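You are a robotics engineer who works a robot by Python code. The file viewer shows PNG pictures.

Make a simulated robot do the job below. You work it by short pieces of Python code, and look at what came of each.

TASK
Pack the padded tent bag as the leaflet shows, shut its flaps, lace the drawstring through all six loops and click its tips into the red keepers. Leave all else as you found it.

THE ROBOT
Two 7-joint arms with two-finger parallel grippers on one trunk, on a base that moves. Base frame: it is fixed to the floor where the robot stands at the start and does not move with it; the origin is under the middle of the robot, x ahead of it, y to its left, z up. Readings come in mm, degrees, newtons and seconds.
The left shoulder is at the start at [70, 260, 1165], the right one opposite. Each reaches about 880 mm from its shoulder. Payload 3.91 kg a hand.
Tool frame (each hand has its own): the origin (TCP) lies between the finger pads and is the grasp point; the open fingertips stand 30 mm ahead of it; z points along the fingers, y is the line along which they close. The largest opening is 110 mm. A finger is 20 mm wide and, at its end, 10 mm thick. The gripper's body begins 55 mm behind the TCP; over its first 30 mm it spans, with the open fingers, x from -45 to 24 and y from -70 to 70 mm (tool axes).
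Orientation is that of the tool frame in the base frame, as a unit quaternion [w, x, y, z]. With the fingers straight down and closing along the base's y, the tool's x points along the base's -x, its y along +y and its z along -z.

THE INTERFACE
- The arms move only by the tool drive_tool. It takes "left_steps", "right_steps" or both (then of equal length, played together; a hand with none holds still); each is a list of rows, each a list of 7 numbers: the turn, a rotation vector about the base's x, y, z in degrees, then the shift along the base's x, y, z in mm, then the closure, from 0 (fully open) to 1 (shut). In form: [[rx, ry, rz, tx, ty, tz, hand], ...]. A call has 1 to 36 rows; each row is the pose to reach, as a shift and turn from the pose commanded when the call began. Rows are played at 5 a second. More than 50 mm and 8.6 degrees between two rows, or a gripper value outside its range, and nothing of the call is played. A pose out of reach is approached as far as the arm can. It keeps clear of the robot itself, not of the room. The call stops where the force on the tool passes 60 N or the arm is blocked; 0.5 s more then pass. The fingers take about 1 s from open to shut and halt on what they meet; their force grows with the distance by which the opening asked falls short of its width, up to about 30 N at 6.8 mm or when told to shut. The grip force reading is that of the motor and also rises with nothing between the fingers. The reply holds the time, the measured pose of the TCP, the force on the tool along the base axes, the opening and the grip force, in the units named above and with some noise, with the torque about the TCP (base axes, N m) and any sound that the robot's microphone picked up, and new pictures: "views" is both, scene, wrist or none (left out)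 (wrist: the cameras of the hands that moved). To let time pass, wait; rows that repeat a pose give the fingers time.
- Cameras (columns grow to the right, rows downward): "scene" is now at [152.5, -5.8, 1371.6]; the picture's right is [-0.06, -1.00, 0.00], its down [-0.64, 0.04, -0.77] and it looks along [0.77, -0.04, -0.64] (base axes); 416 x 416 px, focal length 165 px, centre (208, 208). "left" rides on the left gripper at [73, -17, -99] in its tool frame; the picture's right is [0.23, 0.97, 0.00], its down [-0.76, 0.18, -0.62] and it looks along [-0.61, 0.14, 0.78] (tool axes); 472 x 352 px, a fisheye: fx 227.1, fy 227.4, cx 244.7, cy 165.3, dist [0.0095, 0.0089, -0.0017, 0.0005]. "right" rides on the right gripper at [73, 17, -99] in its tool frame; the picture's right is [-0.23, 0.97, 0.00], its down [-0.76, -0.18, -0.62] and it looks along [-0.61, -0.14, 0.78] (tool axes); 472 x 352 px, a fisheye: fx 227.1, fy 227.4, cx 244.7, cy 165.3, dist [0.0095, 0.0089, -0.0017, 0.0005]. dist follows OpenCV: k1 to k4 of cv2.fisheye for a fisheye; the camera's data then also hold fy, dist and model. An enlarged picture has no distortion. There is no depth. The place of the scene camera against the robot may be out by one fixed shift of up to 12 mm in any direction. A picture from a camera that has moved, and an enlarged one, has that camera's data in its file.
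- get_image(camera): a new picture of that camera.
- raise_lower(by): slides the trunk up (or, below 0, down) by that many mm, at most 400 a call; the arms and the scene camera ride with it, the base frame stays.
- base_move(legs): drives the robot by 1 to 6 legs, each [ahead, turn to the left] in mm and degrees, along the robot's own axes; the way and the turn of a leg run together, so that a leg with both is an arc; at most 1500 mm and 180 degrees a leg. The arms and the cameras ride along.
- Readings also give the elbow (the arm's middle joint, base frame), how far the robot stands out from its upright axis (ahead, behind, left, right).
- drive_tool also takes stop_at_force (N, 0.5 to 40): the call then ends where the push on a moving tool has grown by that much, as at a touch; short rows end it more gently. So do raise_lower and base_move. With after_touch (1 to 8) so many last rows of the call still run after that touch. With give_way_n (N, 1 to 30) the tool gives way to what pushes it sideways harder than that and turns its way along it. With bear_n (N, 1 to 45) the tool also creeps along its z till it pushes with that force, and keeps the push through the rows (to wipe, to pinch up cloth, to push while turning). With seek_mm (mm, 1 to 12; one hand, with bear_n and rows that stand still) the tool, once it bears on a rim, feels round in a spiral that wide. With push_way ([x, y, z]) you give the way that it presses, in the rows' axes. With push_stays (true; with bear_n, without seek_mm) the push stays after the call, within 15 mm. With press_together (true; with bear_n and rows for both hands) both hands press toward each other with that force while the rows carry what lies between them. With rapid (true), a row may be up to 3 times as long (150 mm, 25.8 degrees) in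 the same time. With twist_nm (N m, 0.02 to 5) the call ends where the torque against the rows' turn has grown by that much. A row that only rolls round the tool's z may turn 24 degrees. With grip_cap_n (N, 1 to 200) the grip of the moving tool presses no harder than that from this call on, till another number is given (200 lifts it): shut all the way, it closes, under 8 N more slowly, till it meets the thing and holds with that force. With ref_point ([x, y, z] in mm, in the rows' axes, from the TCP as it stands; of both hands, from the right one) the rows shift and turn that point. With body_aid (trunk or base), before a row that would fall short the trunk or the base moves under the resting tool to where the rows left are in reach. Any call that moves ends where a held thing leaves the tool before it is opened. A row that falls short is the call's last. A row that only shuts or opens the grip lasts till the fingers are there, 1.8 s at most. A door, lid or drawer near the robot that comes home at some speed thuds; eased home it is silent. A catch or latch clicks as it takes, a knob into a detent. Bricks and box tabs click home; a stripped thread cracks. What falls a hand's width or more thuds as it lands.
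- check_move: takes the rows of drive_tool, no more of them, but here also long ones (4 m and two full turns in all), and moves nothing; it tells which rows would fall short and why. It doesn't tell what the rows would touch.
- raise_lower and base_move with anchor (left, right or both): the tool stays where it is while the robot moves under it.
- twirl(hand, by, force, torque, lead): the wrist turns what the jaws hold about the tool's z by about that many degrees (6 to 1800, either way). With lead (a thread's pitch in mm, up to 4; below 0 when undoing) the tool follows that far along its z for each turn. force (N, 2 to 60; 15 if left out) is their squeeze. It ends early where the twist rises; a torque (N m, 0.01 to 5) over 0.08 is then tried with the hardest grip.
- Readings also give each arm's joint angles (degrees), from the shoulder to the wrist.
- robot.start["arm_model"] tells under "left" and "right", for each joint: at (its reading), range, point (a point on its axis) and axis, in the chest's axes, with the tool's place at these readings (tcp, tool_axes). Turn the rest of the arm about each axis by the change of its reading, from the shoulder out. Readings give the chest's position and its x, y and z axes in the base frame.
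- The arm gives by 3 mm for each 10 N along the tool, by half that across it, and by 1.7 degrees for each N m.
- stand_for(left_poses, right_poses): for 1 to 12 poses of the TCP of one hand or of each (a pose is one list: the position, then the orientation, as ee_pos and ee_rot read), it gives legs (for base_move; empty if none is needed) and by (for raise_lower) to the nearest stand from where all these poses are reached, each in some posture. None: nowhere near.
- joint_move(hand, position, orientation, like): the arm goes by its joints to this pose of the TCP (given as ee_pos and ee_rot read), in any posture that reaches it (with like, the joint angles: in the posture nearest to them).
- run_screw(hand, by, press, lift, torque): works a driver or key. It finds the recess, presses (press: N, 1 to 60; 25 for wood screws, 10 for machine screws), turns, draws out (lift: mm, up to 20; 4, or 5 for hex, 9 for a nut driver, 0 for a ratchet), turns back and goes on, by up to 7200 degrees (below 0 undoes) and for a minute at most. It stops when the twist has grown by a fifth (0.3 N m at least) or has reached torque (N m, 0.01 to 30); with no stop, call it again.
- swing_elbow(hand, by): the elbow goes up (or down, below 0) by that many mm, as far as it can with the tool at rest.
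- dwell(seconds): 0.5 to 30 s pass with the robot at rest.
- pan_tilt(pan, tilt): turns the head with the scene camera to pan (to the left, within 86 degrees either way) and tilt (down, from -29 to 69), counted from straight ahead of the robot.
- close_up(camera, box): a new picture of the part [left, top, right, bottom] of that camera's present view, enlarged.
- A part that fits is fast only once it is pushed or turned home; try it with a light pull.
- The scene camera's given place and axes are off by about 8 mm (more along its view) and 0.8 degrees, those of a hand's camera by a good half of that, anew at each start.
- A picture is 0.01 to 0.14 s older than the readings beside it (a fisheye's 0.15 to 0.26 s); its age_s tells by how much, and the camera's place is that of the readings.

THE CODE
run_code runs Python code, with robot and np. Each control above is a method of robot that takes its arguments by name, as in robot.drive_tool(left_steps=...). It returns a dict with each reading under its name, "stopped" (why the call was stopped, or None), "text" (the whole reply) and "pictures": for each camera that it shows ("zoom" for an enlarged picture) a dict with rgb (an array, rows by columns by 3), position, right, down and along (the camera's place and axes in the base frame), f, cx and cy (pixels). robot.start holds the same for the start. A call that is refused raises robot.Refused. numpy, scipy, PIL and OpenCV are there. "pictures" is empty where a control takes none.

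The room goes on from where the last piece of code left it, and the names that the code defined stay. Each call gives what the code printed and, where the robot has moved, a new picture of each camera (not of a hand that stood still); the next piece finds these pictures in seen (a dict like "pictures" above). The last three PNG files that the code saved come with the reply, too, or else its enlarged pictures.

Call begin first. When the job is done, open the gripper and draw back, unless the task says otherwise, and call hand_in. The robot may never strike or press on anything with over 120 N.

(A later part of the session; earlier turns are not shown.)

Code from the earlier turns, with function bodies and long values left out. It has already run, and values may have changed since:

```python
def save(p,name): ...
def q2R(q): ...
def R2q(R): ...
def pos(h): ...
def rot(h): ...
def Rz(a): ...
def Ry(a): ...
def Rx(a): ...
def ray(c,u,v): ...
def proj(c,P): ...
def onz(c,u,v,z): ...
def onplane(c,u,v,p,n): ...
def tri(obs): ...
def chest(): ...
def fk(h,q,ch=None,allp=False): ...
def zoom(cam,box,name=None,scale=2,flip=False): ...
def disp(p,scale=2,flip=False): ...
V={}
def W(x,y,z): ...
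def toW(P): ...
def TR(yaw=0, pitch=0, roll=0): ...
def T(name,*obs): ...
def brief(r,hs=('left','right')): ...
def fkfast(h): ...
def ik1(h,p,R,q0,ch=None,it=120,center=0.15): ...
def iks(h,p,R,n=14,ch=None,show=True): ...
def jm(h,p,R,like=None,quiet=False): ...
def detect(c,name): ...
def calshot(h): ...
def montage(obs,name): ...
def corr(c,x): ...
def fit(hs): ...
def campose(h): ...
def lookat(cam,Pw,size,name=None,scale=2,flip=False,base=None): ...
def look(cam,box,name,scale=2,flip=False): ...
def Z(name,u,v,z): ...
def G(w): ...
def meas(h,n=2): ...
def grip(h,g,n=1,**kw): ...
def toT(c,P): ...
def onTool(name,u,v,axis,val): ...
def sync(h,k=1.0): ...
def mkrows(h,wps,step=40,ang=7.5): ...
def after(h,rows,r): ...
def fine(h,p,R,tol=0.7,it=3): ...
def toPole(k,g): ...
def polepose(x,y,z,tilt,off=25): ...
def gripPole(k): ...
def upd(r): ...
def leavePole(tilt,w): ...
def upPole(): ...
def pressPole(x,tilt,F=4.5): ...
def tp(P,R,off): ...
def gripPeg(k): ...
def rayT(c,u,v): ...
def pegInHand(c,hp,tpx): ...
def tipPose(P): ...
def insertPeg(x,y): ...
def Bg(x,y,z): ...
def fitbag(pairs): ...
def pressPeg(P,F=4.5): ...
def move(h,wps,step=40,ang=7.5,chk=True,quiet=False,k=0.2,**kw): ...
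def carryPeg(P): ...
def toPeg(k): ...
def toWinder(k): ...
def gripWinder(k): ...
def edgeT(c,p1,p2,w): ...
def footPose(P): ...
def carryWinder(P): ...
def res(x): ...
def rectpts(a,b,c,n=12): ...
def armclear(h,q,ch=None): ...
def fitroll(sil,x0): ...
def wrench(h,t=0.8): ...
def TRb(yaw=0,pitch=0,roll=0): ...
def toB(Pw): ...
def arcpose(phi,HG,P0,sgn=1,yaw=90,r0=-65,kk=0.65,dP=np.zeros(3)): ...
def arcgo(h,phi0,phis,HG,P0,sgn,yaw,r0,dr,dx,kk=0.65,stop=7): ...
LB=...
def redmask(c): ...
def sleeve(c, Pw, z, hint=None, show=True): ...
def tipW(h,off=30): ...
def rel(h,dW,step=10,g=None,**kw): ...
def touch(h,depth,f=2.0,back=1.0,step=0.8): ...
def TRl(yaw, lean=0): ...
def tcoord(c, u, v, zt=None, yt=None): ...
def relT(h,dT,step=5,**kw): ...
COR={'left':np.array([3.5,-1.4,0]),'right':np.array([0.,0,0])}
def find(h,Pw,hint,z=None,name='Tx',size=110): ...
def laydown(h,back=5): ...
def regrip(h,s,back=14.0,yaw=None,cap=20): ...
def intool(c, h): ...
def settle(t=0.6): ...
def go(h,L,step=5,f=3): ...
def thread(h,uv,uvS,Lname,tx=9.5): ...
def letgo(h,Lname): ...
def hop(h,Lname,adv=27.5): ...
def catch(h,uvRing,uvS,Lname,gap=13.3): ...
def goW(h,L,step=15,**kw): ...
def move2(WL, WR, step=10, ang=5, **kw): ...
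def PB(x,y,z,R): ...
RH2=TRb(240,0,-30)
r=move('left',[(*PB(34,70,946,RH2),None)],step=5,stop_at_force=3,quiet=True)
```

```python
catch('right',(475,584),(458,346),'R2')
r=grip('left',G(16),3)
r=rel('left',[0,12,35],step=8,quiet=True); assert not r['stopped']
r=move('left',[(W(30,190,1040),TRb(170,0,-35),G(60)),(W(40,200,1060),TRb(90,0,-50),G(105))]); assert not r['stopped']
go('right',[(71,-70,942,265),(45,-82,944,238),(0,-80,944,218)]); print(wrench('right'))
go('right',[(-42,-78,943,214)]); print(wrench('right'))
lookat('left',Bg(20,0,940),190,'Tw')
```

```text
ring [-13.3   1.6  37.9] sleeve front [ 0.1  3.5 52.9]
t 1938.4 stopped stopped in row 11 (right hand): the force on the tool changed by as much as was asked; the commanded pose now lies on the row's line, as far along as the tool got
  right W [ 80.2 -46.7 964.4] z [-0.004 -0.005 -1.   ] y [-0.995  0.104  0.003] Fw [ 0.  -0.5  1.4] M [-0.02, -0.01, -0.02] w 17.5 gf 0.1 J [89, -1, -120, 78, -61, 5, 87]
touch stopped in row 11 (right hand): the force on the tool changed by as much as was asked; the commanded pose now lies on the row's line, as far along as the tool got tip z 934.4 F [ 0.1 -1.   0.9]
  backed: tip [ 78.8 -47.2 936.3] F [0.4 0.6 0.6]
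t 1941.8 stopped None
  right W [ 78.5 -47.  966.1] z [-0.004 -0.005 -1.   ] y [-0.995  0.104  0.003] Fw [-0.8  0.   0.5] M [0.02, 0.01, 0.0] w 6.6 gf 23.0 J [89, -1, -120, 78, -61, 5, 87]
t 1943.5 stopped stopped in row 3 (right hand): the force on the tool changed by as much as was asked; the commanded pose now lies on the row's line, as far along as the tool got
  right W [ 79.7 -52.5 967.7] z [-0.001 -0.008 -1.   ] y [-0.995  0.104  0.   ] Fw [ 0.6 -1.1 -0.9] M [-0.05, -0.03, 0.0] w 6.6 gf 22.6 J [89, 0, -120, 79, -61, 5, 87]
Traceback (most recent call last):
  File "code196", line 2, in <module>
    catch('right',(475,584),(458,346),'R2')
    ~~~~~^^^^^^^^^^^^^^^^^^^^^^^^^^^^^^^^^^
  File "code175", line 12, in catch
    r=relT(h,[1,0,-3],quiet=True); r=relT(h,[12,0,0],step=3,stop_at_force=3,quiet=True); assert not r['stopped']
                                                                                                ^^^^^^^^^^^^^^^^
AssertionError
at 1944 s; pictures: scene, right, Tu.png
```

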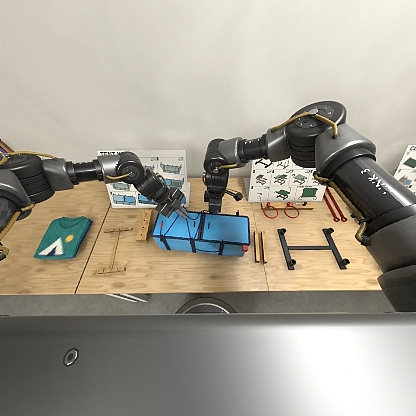

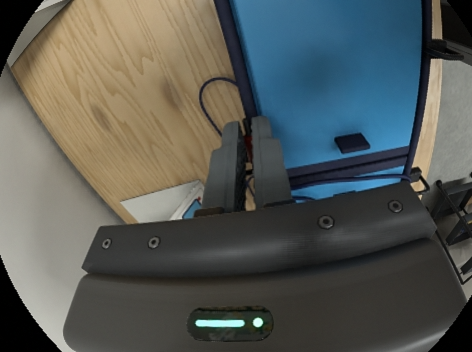

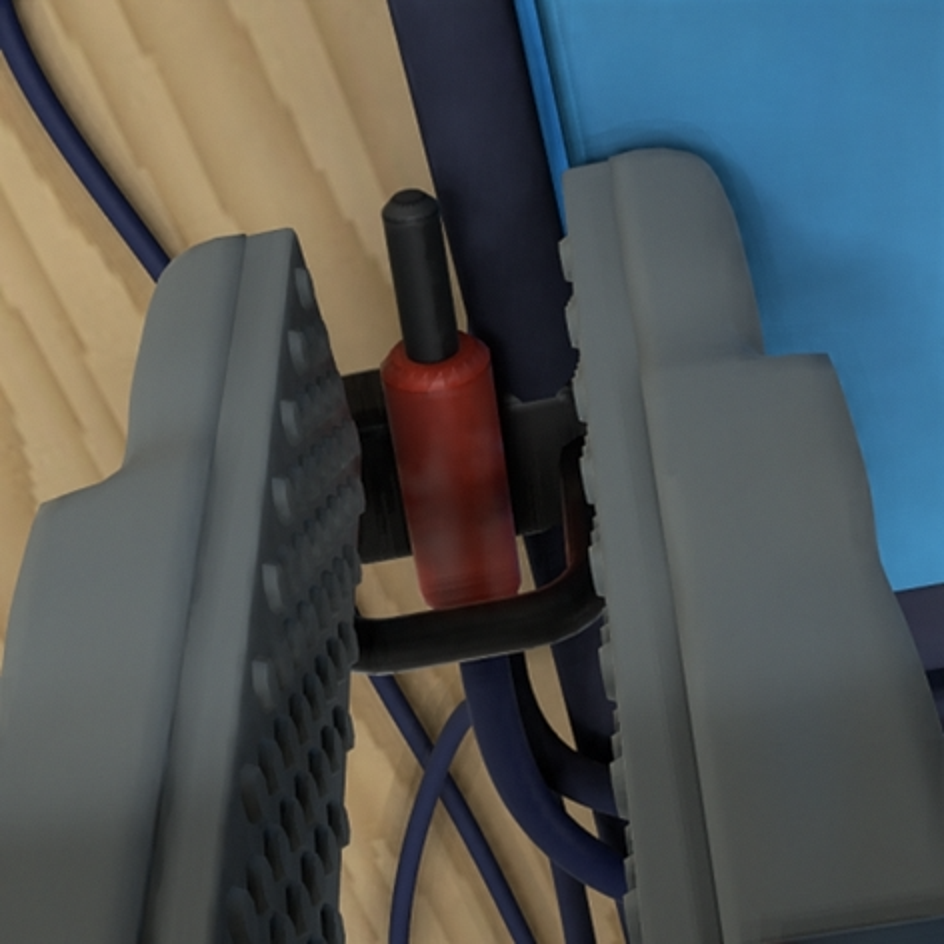

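```python
print(wrench('right'))
r=grip('left',G(16),3)
r=rel('left',[0,12,35],step=8,quiet=True); assert not r['stopped']
r=move('left',[(W(30,190,1040),TRb(170,0,-35),G(60)),(W(40,200,1060),TRb(90,0,-50),G(105))]); assert not r['stopped']
go('right',[(71,-70,942,265),(45,-82,944,238),(0,-80,944,218)],f=4); print(wrench('right'))
go('right',[(-42,-78,943,214)],f=4); print(wrench('right'))
lookat('left',Bg(20,0,940),190,'Tw')
```

```text
(array([ 0.8,  0.2, -1. ]), array([-0.04, -0.06, -0.03]))
t 1945.5 stopped None
  left W [ 57.7  85.5 969.2] z [-0.052 -0.496 -0.867] y [ 0.817 -0.52   0.249] Fw [-0.4 -0.9  0.1] M [-0.01, 0.0, 0.02] w 16.3 gf 0.1 J [75, 29, -99, 93, -50, 3, 24]
t 1952.3 stopped None
  left W [  40.4  200.1 1059.1] z [-0.077 -0.759 -0.647] y [-0.995  0.101  0.   ] Fw [-0.3 -0.5 -0.4] M [0.0, 0.03, 0.0] w 105.6 gf 0.1 J [86, 52, -110, 102, -31, 28, -130]
t 1957.1 stopped None
  right W [  5.4 -74.6 974.2] z [ 0.005  0.003 -1.   ] y [-0.53   0.848 -0.   ] Fw [ 0.   0.  -0.5] M [-0.01, -0.01, 0.01] w 6.6 gf 22.7 J [86, 8, -110, 100, -71, -8, 150]
(array([0.5, 0.4, 0.2]), array([ 0.01, -0.02, -0.04]))
t 1960.1 stopped None
  right W [-35.9 -67.3 973.1] z [ 0.001  0.004 -1.   ] y [-0.472  0.882  0.003] Fw [-0.1 -0.7  1.1] M [-0.01, -0.01, 0.02] w 6.6 gf 23.7 J [84, 7, -109, 108, -73, -12, 162]
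(array([-0.2, -0.7, -0.4]), array([ 0.04, -0.03, -0.03]))
at 1961 s; pictures: scene, right, left, Tw.png
```

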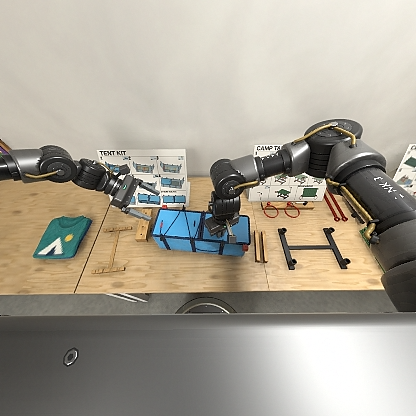

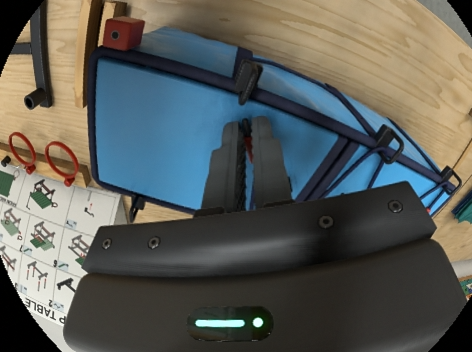

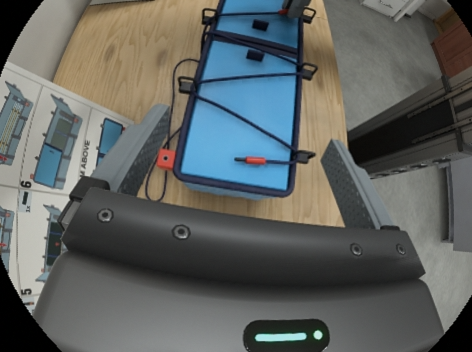

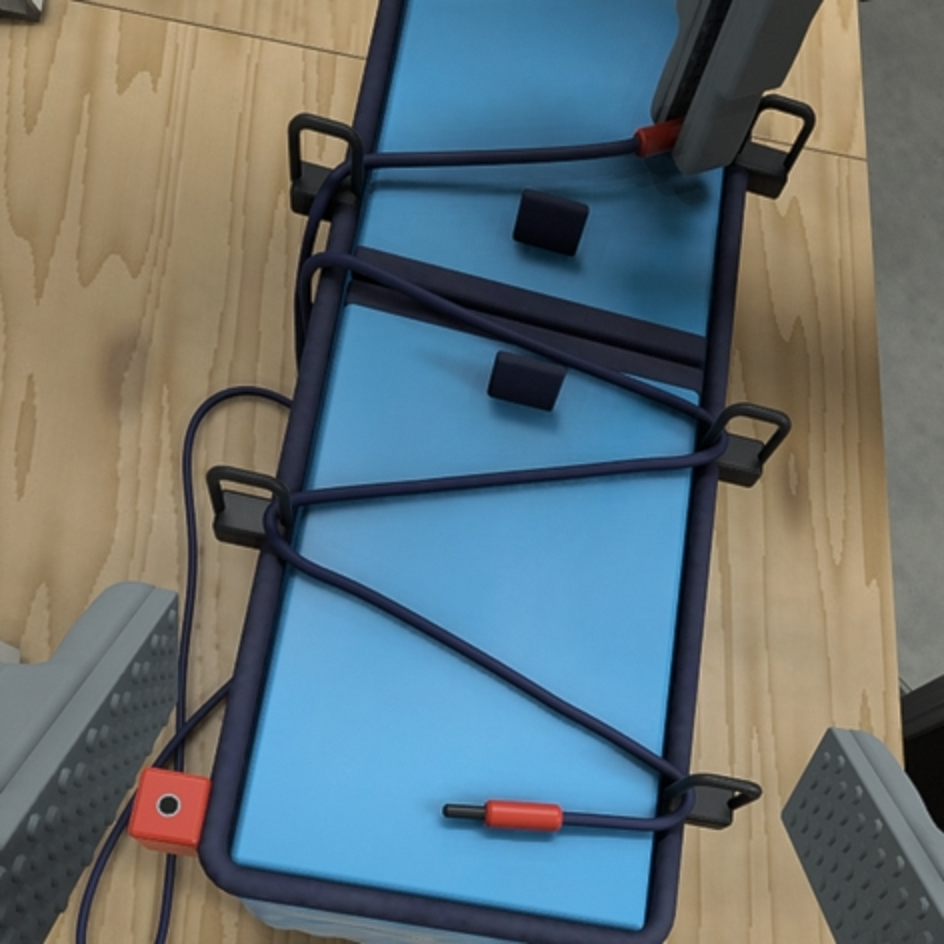

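```python
s=laydown('right',back=3)
lookat('left',Bg(20,0,940),190,'Tw')
```

```text
t 1964.6 stopped stopped in row 9 (right hand): the force on the tool changed by as much as was asked; the commanded pose now lies on the row's line, as far along as the tool got
  right W [-33.1 -67.2 964.8] z [-0.001  0.004 -1.   ] y [-0.472  0.882  0.004] Fw [ 0.3  0.2 -0.1] M [-0.01, 0.02, -0.01] w 6.6 gf 22.8 J [83, 7, -109, 106, -72, -12, 160]
touch stopped in row 9 (right hand): the force on the tool changed by as much as was asked; the commanded pose now lies on the row's line, as far along as the tool got tip z 934.8 F [0.1 0.1 0.4]
  backed: tip [-32.5 -65.4 934.5] F [-0.7  0.1 -0.1]
sleeve W [-19.5 -58.2 938. ] B [-27.5 -65.7 938. ] len 23.4 wid 7.4 dir -170.5
at 1970 s; pictures: scene, right, Tx.png, Tw.png
```

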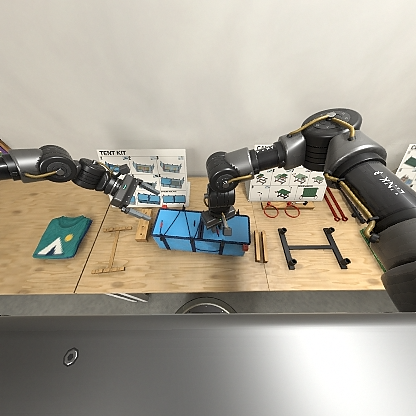

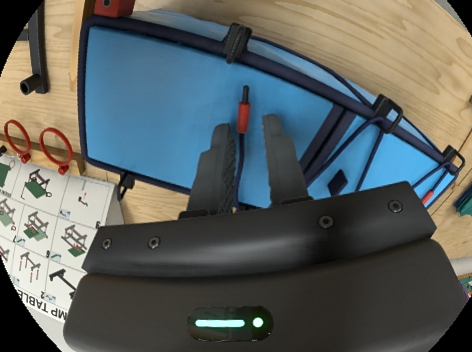

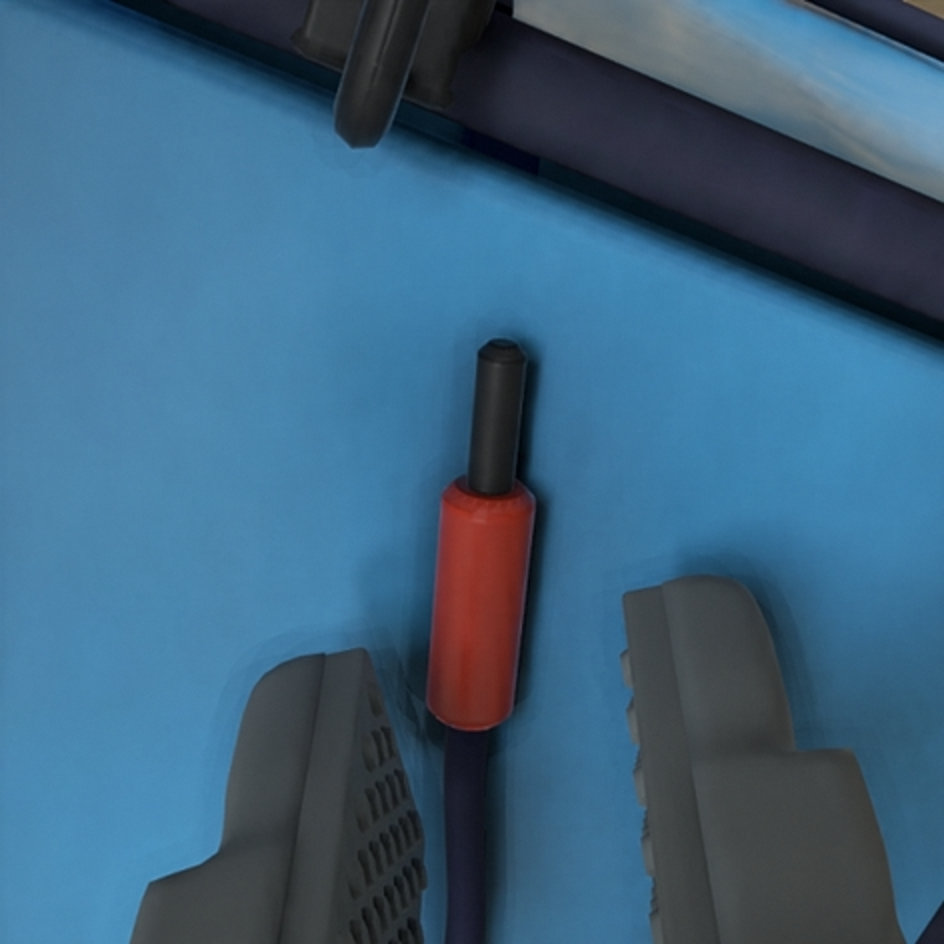

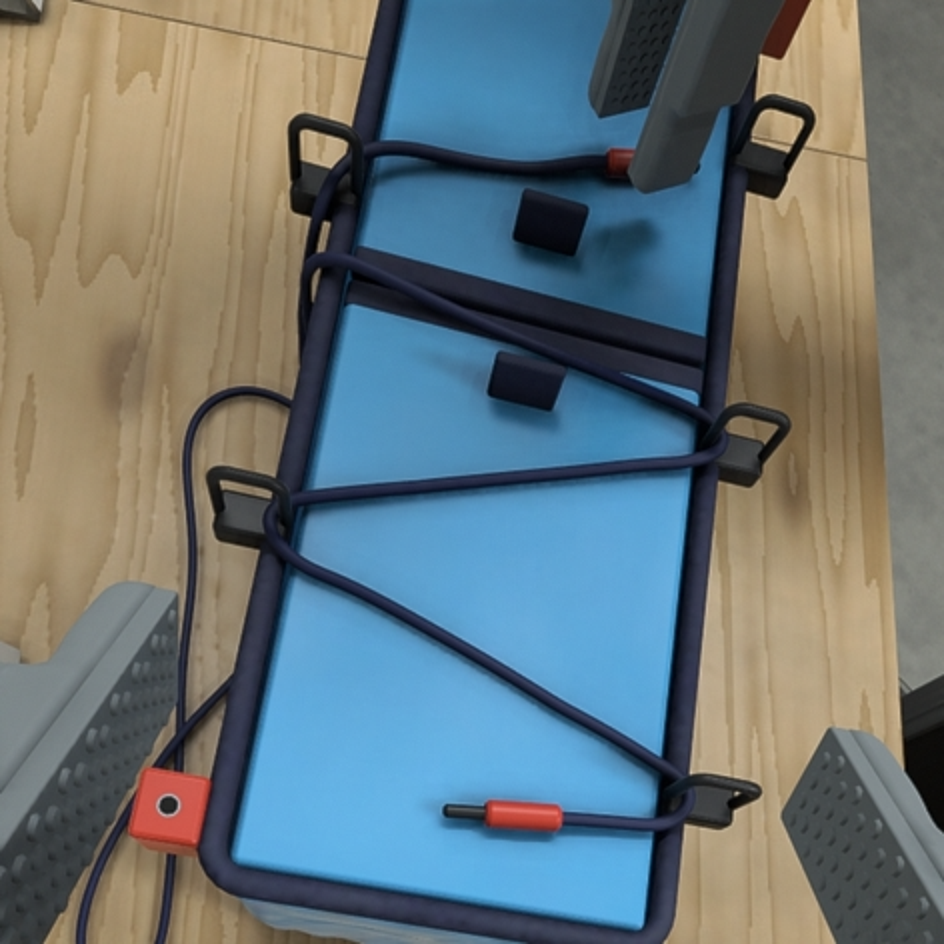

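```python
c=regrip('right',s,back=13.0,yaw=22)
go('right',[(-40,-54,942,218),(-104,-53,942,224)],f=4); print(wrench('right'))
go('right',[(-92,-44,942,235),(-80,-40,941,255),(-73,-39,940,270)],f=4)
fine('right',toW(tp(Bg(-73,-39,939.5),TRb(90),30)),TRb(90)); settle(0.6)
c=lookat('right',Bg(-73,-68,942),120,'Tl')
lookat('left',Bg(0,-20,940),170,'Tw')
```

```text
t 1978.6 stopped stopped in row 11 (right hand): the force on the tool changed by as much as was asked; the commanded pose now lies on the row's line, as far along as the tool got
  right W [ -5.6 -55.6 964. ] z [ 0.002  0.004 -1.   ] y [-0.373  0.928  0.003] Fw [0.7 0.3 0.9] M [0.0, -0.01, 0.02] w 19.7 gf 0.2 J [85, 5, -111, 99, -70, -8, 162]
touch stopped in row 11 (right hand): the force on the tool changed by as much as was asked; the commanded pose now lies on the row's line, as far along as the tool got tip z 934.0 F [-0.8  0.8  0.8]
  backed: tip [ -6.6 -56.4 934.5] F [-0.4  1.9  0.4]
t 1981.8 stopped None
  right W [ -7.1 -56.7 964.5] z [ 0.002  0.004 -1.   ] y [-0.373  0.928  0.003] Fw [-0.1 -0.2  1.1] M [0.02, 0.0, 0.02] w 7.1 gf 20.1 J [85, 5, -111, 99, -70, -8, 162]
t 1987.4 stopped None
  right W [-96.  -37.8 971.1] z [ 0.004  0.001 -1.   ] y [-0.618  0.786 -0.002] Fw [ 0.1 -0.  -0.8] M [-0.01, -0.01, 0.02] w 7.1 gf 20.8 J [86, -1, -113, 115, -71, -13, 167]
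(array([0.4, 0.9, 0.7]), array([-0.  , -0.02,  0.  ]))
t 1990.9 stopped None
  right W [-62.8 -27.1 969.4] z [ 0. -0. -1.] y [-0.996  0.095  0.   ] Fw [-0.7  0.2 -0.7] M [0.0, -0.01, -0.01] w 7.1 gf 20.2 J [89, -2, -116, 108, -66, -9, 114]
at 1997 s; pictures: scene, right, Tk.png, Tl.png, Tw.png
```

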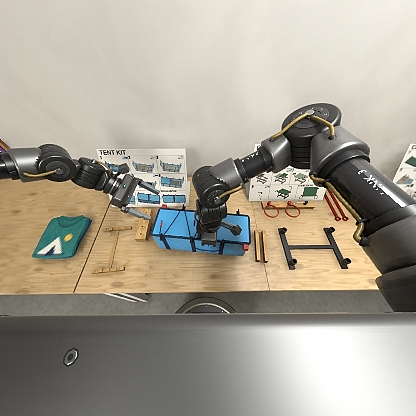

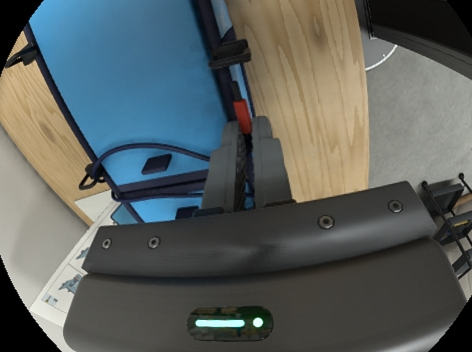

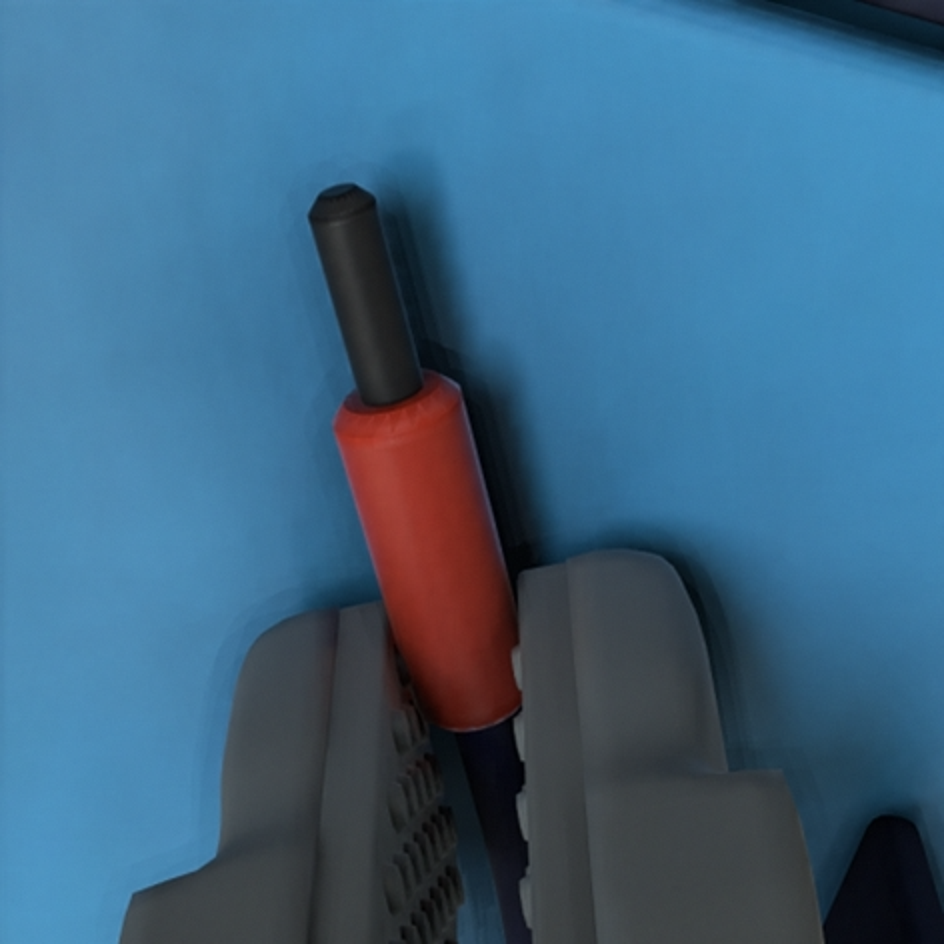

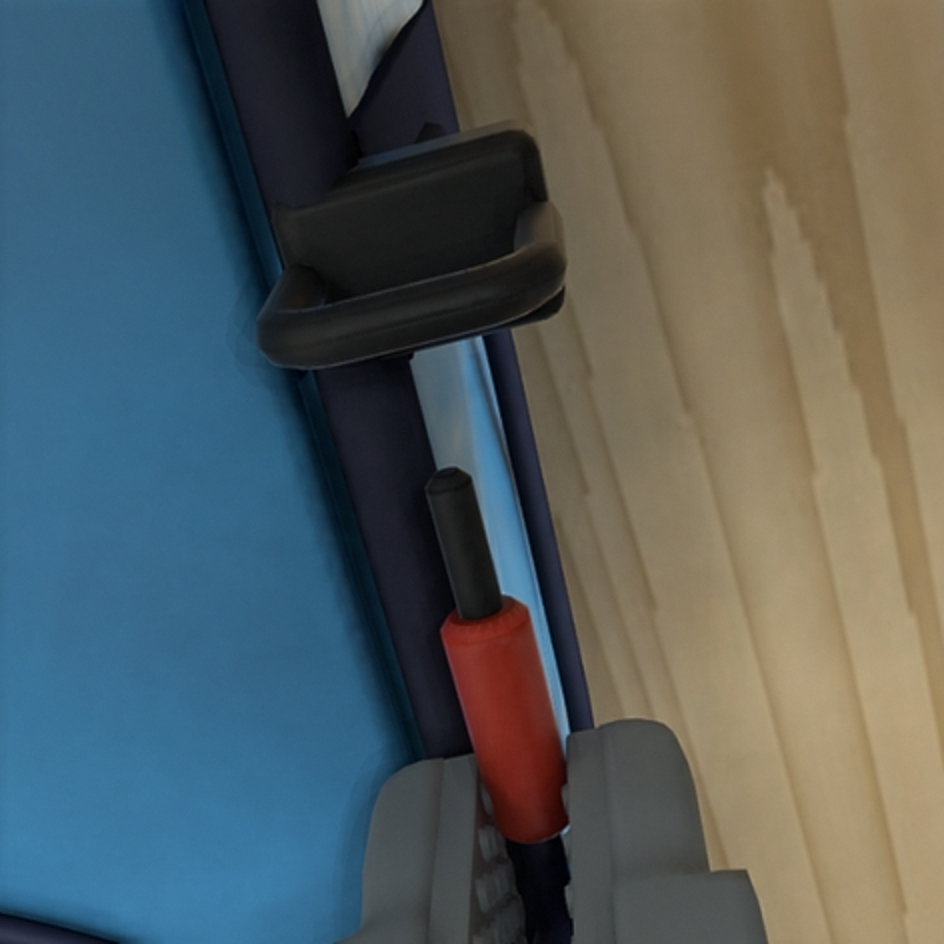

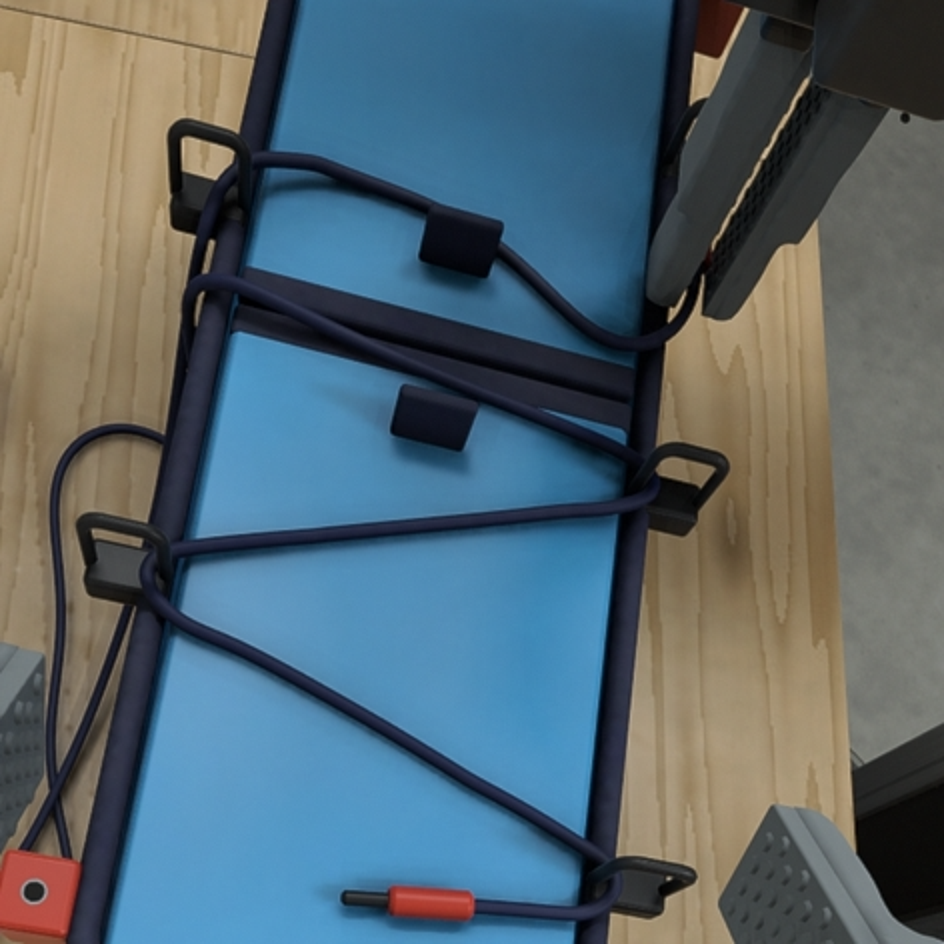

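```python
thread('right',(413,313),(483,617),'F3',tx=11.5)
letgo('right','F3')
lookat('left',Bg(0,-20,940),170,'Tw')
```

```text
ring [49.3  1.9 15.1] sleeve front [22.3 -0.3 26.3]
push None (array([ 0.4, -0.8,  0.2]), array([ 0.01,  0.04, -0.01])) [-73.4 -77.3 940. ]
t 2004.4 stopped stopped in row 7 (right hand): the force on the tool changed by as much as was asked; the commanded pose now lies on the row's line, as far along as the tool got
  right W [-66.4 -61.8 964.5] z [-0.002  0.006 -1.   ] y [-0.995  0.096  0.003] Fw [-0.1 -0.2  0.4] M [0.0, -0.01, -0.04] w 7.1 gf 20.1 J [88, 4, -117, 113, -65, -12, 113]
touch stopped in row 7 (right hand): the force on the tool changed by as much as was asked; the commanded pose now lies on the row's line, as far along as the tool got tip z 934.5 F [-0.5  0.1  1.7]
  backed: tip [-66.4 -63.2 936. ] F [-0.4  0.4  0.3]
at 2008 s; pictures: scene, right, Tr.png, Ts.png, Tw.png
```

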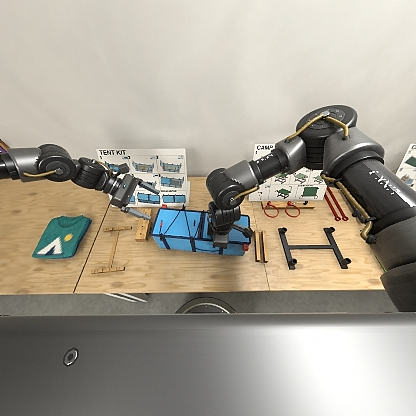

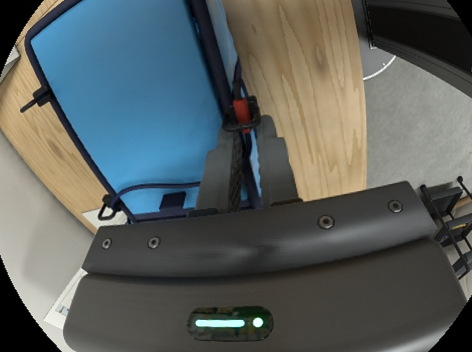

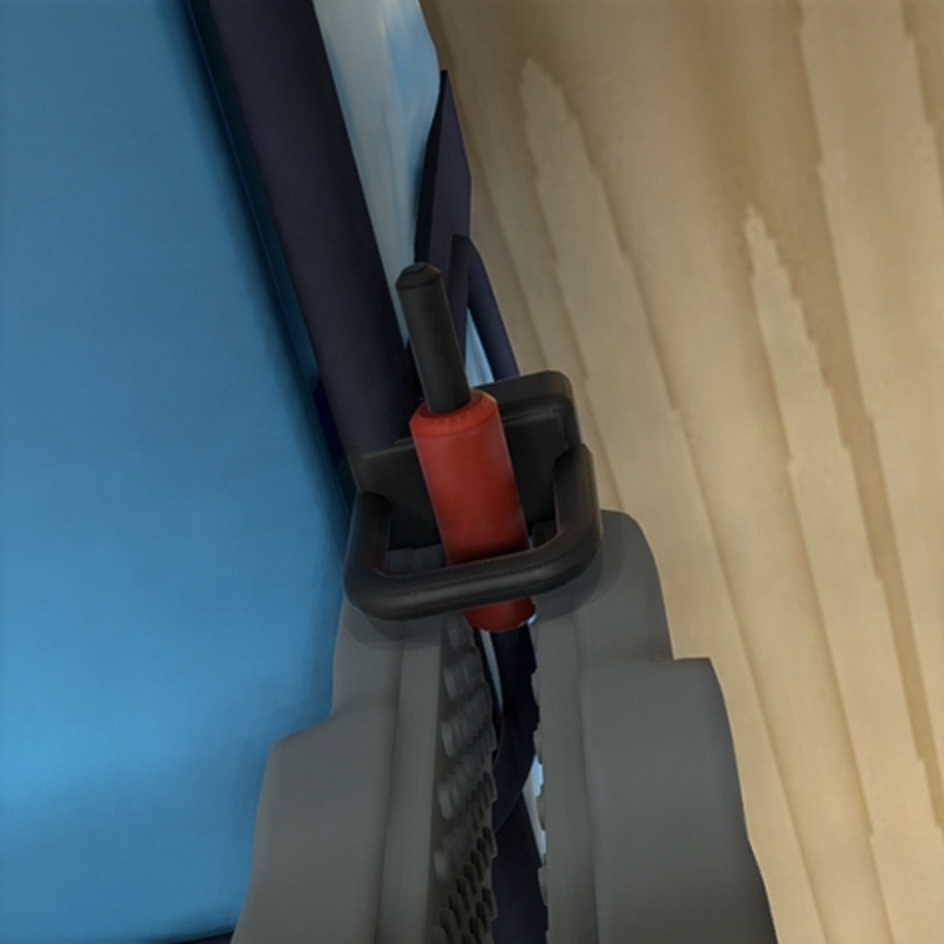

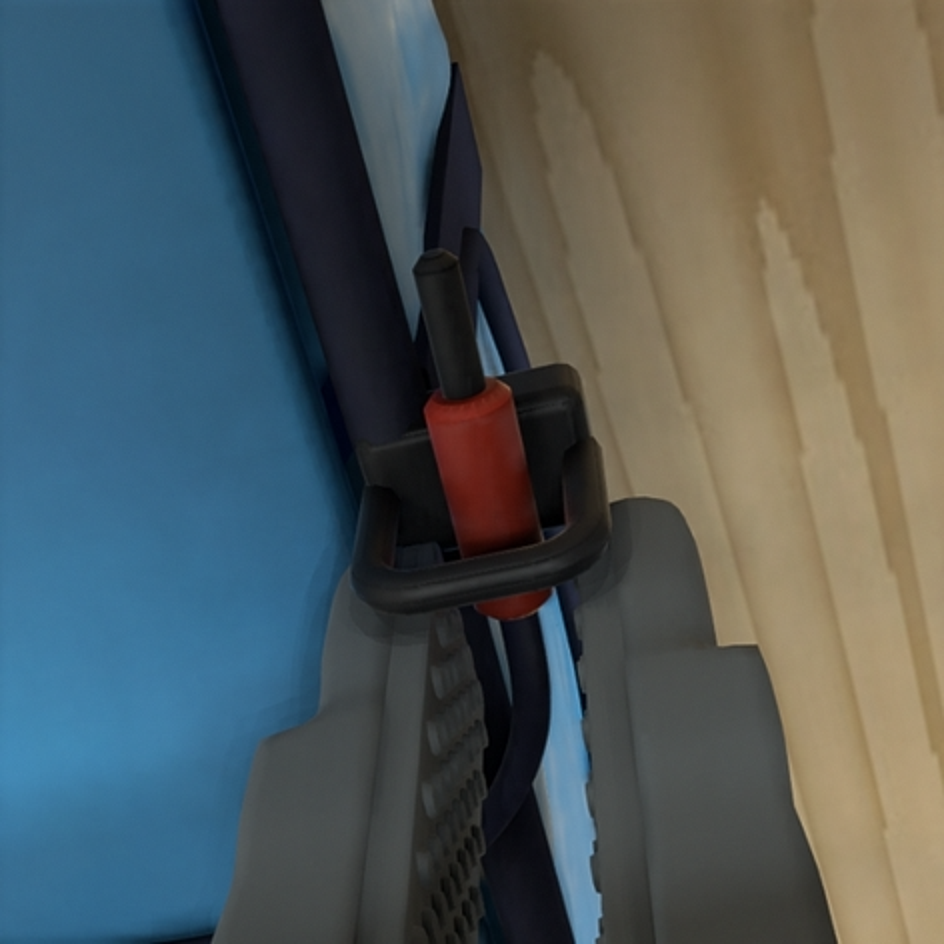

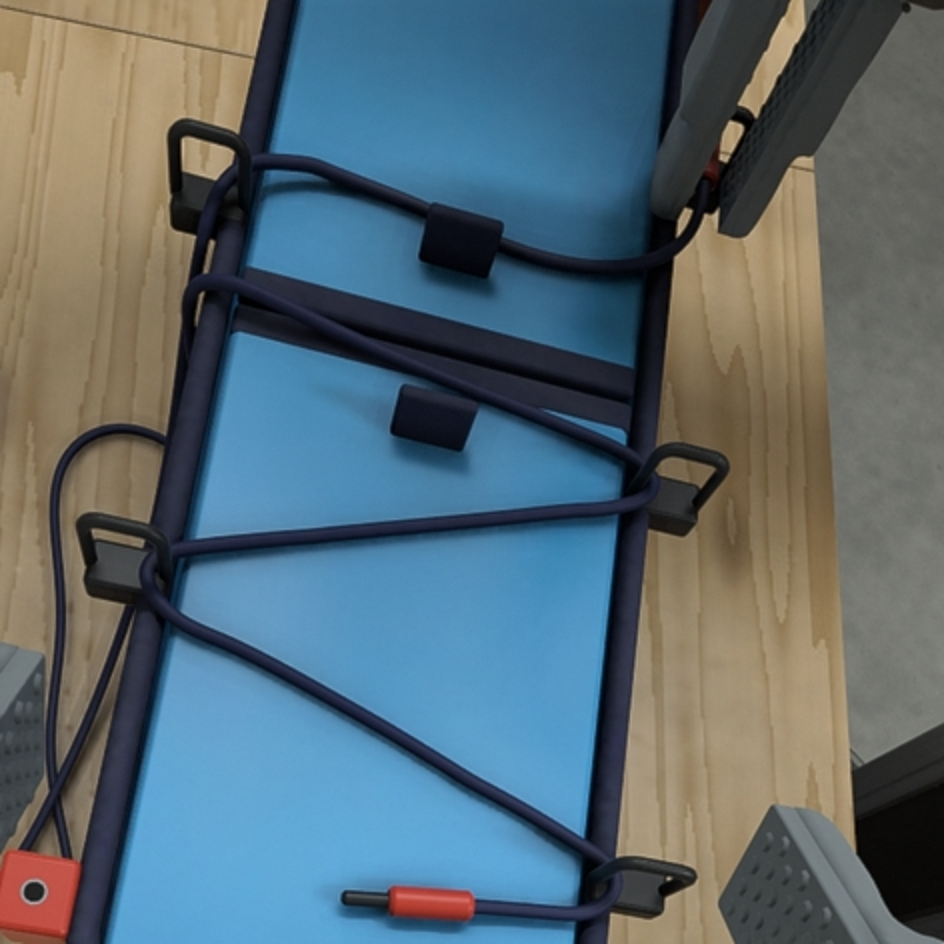

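```python
c=hop('right','F3',adv=28.5); print(toB(tipW('right')))
```

```text
t 2008.8 stopped None
  right W [-66.5 -63.  966.1] z [-0.002  0.006 -1.   ] y [-0.995  0.099  0.003] Fw [-0.2  0.8  0. ] M [-0.01, 0.01, 0.01] w 16.7 gf 0.0 J [88, 4, -116, 113, -66, -12, 113]
[ -75.65913608 -104.28280339  962.80059991]
at 2013 s; pictures: scene, right, Tt.png
```

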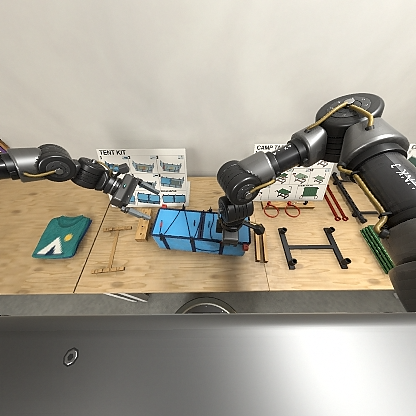

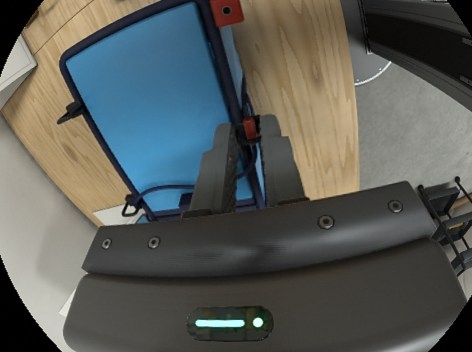

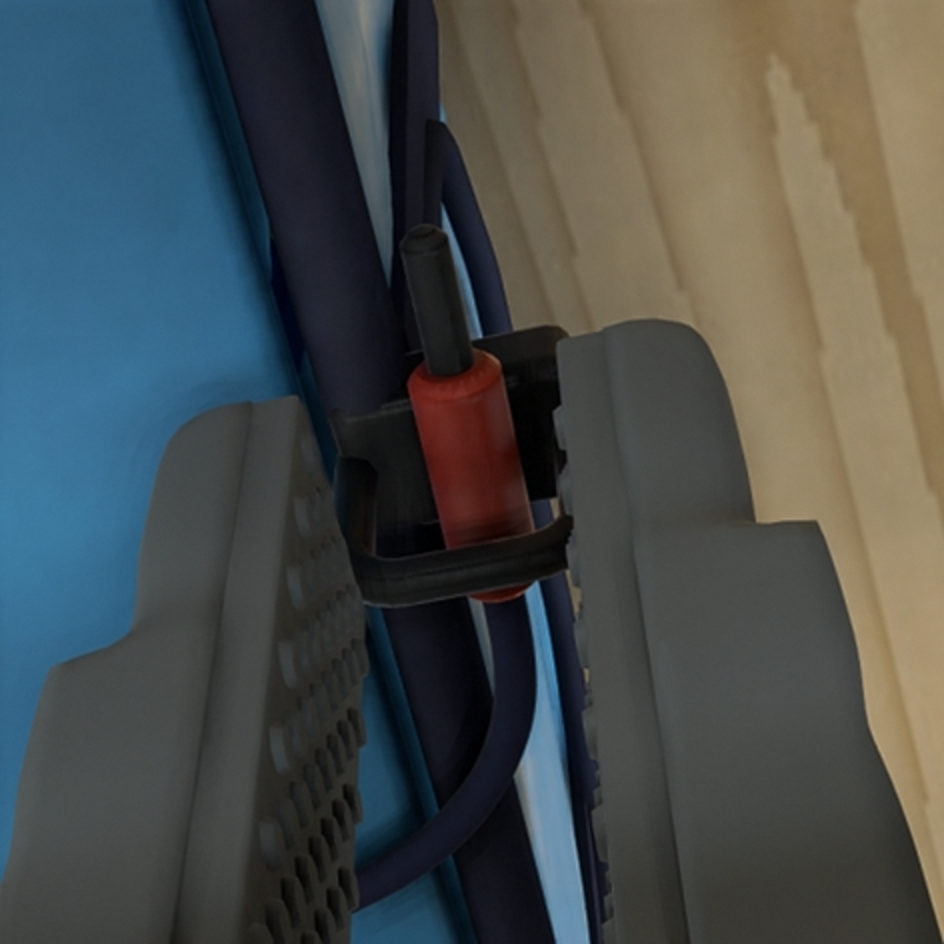

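```python
def catch(h,uvRing,uvS,Lname,gap=13.3):
    c=V['Tt']; h0=tipW(h)[2]
    Lt=tcoord(c,*uvRing,zt=30+h0-954)+COR[h]; Sf=tcoord(c,*uvS,zt=30+h0-939)+COR[h]; print('ring',Lt,'sleeve front',Sf)
    r=relT(h,[Lt[0]+gap,Sf[1],0],quiet=True); assert not r['stopped']
    h0=tipW(h)[2]
    r=rel(h,[0,0,-(h0-940.5)],step=2.5,stop_at_force=3,quiet=True); assert not r['stopped']
    touch(h,9,f=2.0,back=0.2)
    assert tipW(h)[2]<938
    lookat(h,Bg(*LB[Lname],942),100,'Tu')
    r=grip(h,1.0,5,grip_cap_n=20); assert 5.5<r[h+'_width']<8.5
    r=relT(h,[1,0,-3],quiet=True); settle(); r=relT(h,[12,0,0],step=3,stop_at_force=4,quiet=True); assert not r['stopped']
catch('right',(470,568),(453,372),'F3')
go('right',[(-71,-128,942,275),(-45,-140,944,305),(0,-138,944,330)],f=4); print(wrench('right'))
go('right',[(42,-138,943,340)],f=4); print(wrench('right'))
s=laydown('right',back=3)
lookat('left',Bg(20,-20,940),190,'Tw')
```

```text
ring [-13.7  -1.5  38.8] sleeve front [-3.9 -0.5 53.8]
t 2018.0 stopped stopped in row 9 (right hand): the force on the tool changed by as much as was asked; the commanded pose now lies on the row's line, as far along as the tool got
  right W [-68.5 -89.3 964.9] z [ 0.001  0.006 -1.   ] y [-0.995  0.099 -0.   ] Fw [-0.2 -0.4  0.3] M [-0.01, -0.02, 0.01] w 16.7 gf 0.0 J [88, 8, -116, 116, -66, -14, 112]
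touch stopped in row 9 (right hand): the force on the tool changed by as much as was asked; the commanded pose now lies on the row's line, as far along as the tool got tip z 934.9 F [-0.3  0.3  0.4]
  backed: tip [-69.6 -90.  935.6] F [-0.6  0.1  0. ]
t 2021.0 stopped None
  right W [-69.2 -90.1 965.5] z [-0.005  0.006 -1.   ] y [-0.995  0.096  0.006] Fw [-1.2  1.   0.1] M [0.01, -0.03, 0.0] w 6.6 gf 21.5 J [88, 8, -116, 116, -66, -13, 112]
t 2028.0 stopped None
  right W [   0.6 -132.9  974.4] z [ 0.001 -0.003 -1.   ] y [-0.584 -0.812  0.001] Fw [-0.5  1.2 -0.7] M [0.0, 0.0, -0.01] w 6.6 gf 21.5 J [93, 14, -121, 108, -61, -6, 38]
(array([ 0.3, -0.7,  0.9]), array([0.02, 0.03, 0.03]))
t 2031.1 stopped None
  right W [  43.  -137.4  972.1] z [ 0.003 -0.003 -1.   ] y [-0.441 -0.898  0.001] Fw [-0.2  0.9  0.1] M [0.02, -0.01, 0.0] w 6.6 gf 21.6 J [95, 13, -124, 100, -57, -1, 22]
(array([-0.3,  0.1,  0. ]), array([ 0.01,  0.01, -0.03]))
t 2035.7 stopped stopped in row 10 (right hand): the force on the tool changed by as much as was asked; the commanded pose now lies on the row's line, as far along as the tool got
  right W [  41.  -138.2  964.5] z [ 0.003 -0.003 -1.   ] y [-0.441 -0.898  0.001] Fw [-0.2  0.2  1. ] M [0.02, 0.0, 0.01] w 6.6 gf 21.1 J [94, 13, -124, 100, -57, -2, 22]
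touch stopped in row 10 (right hand): the force on the tool changed by as much as was asked; the commanded pose now lies on the row's line, as far along as the tool got tip z 934.5 F [-0.3  0.1  1.4]
  backed: tip [  38.5 -136.   935.1] F [ 0.2  0.1 -0.5]
sleeve W [  27.7 -129.8  938. ] B [  26.7 -132.1  938. ] len 23.3 wid 7.6 dir -25.6
at 2040 s; pictures: scene, right, Tu.png, Tx.png, Tw.png
```

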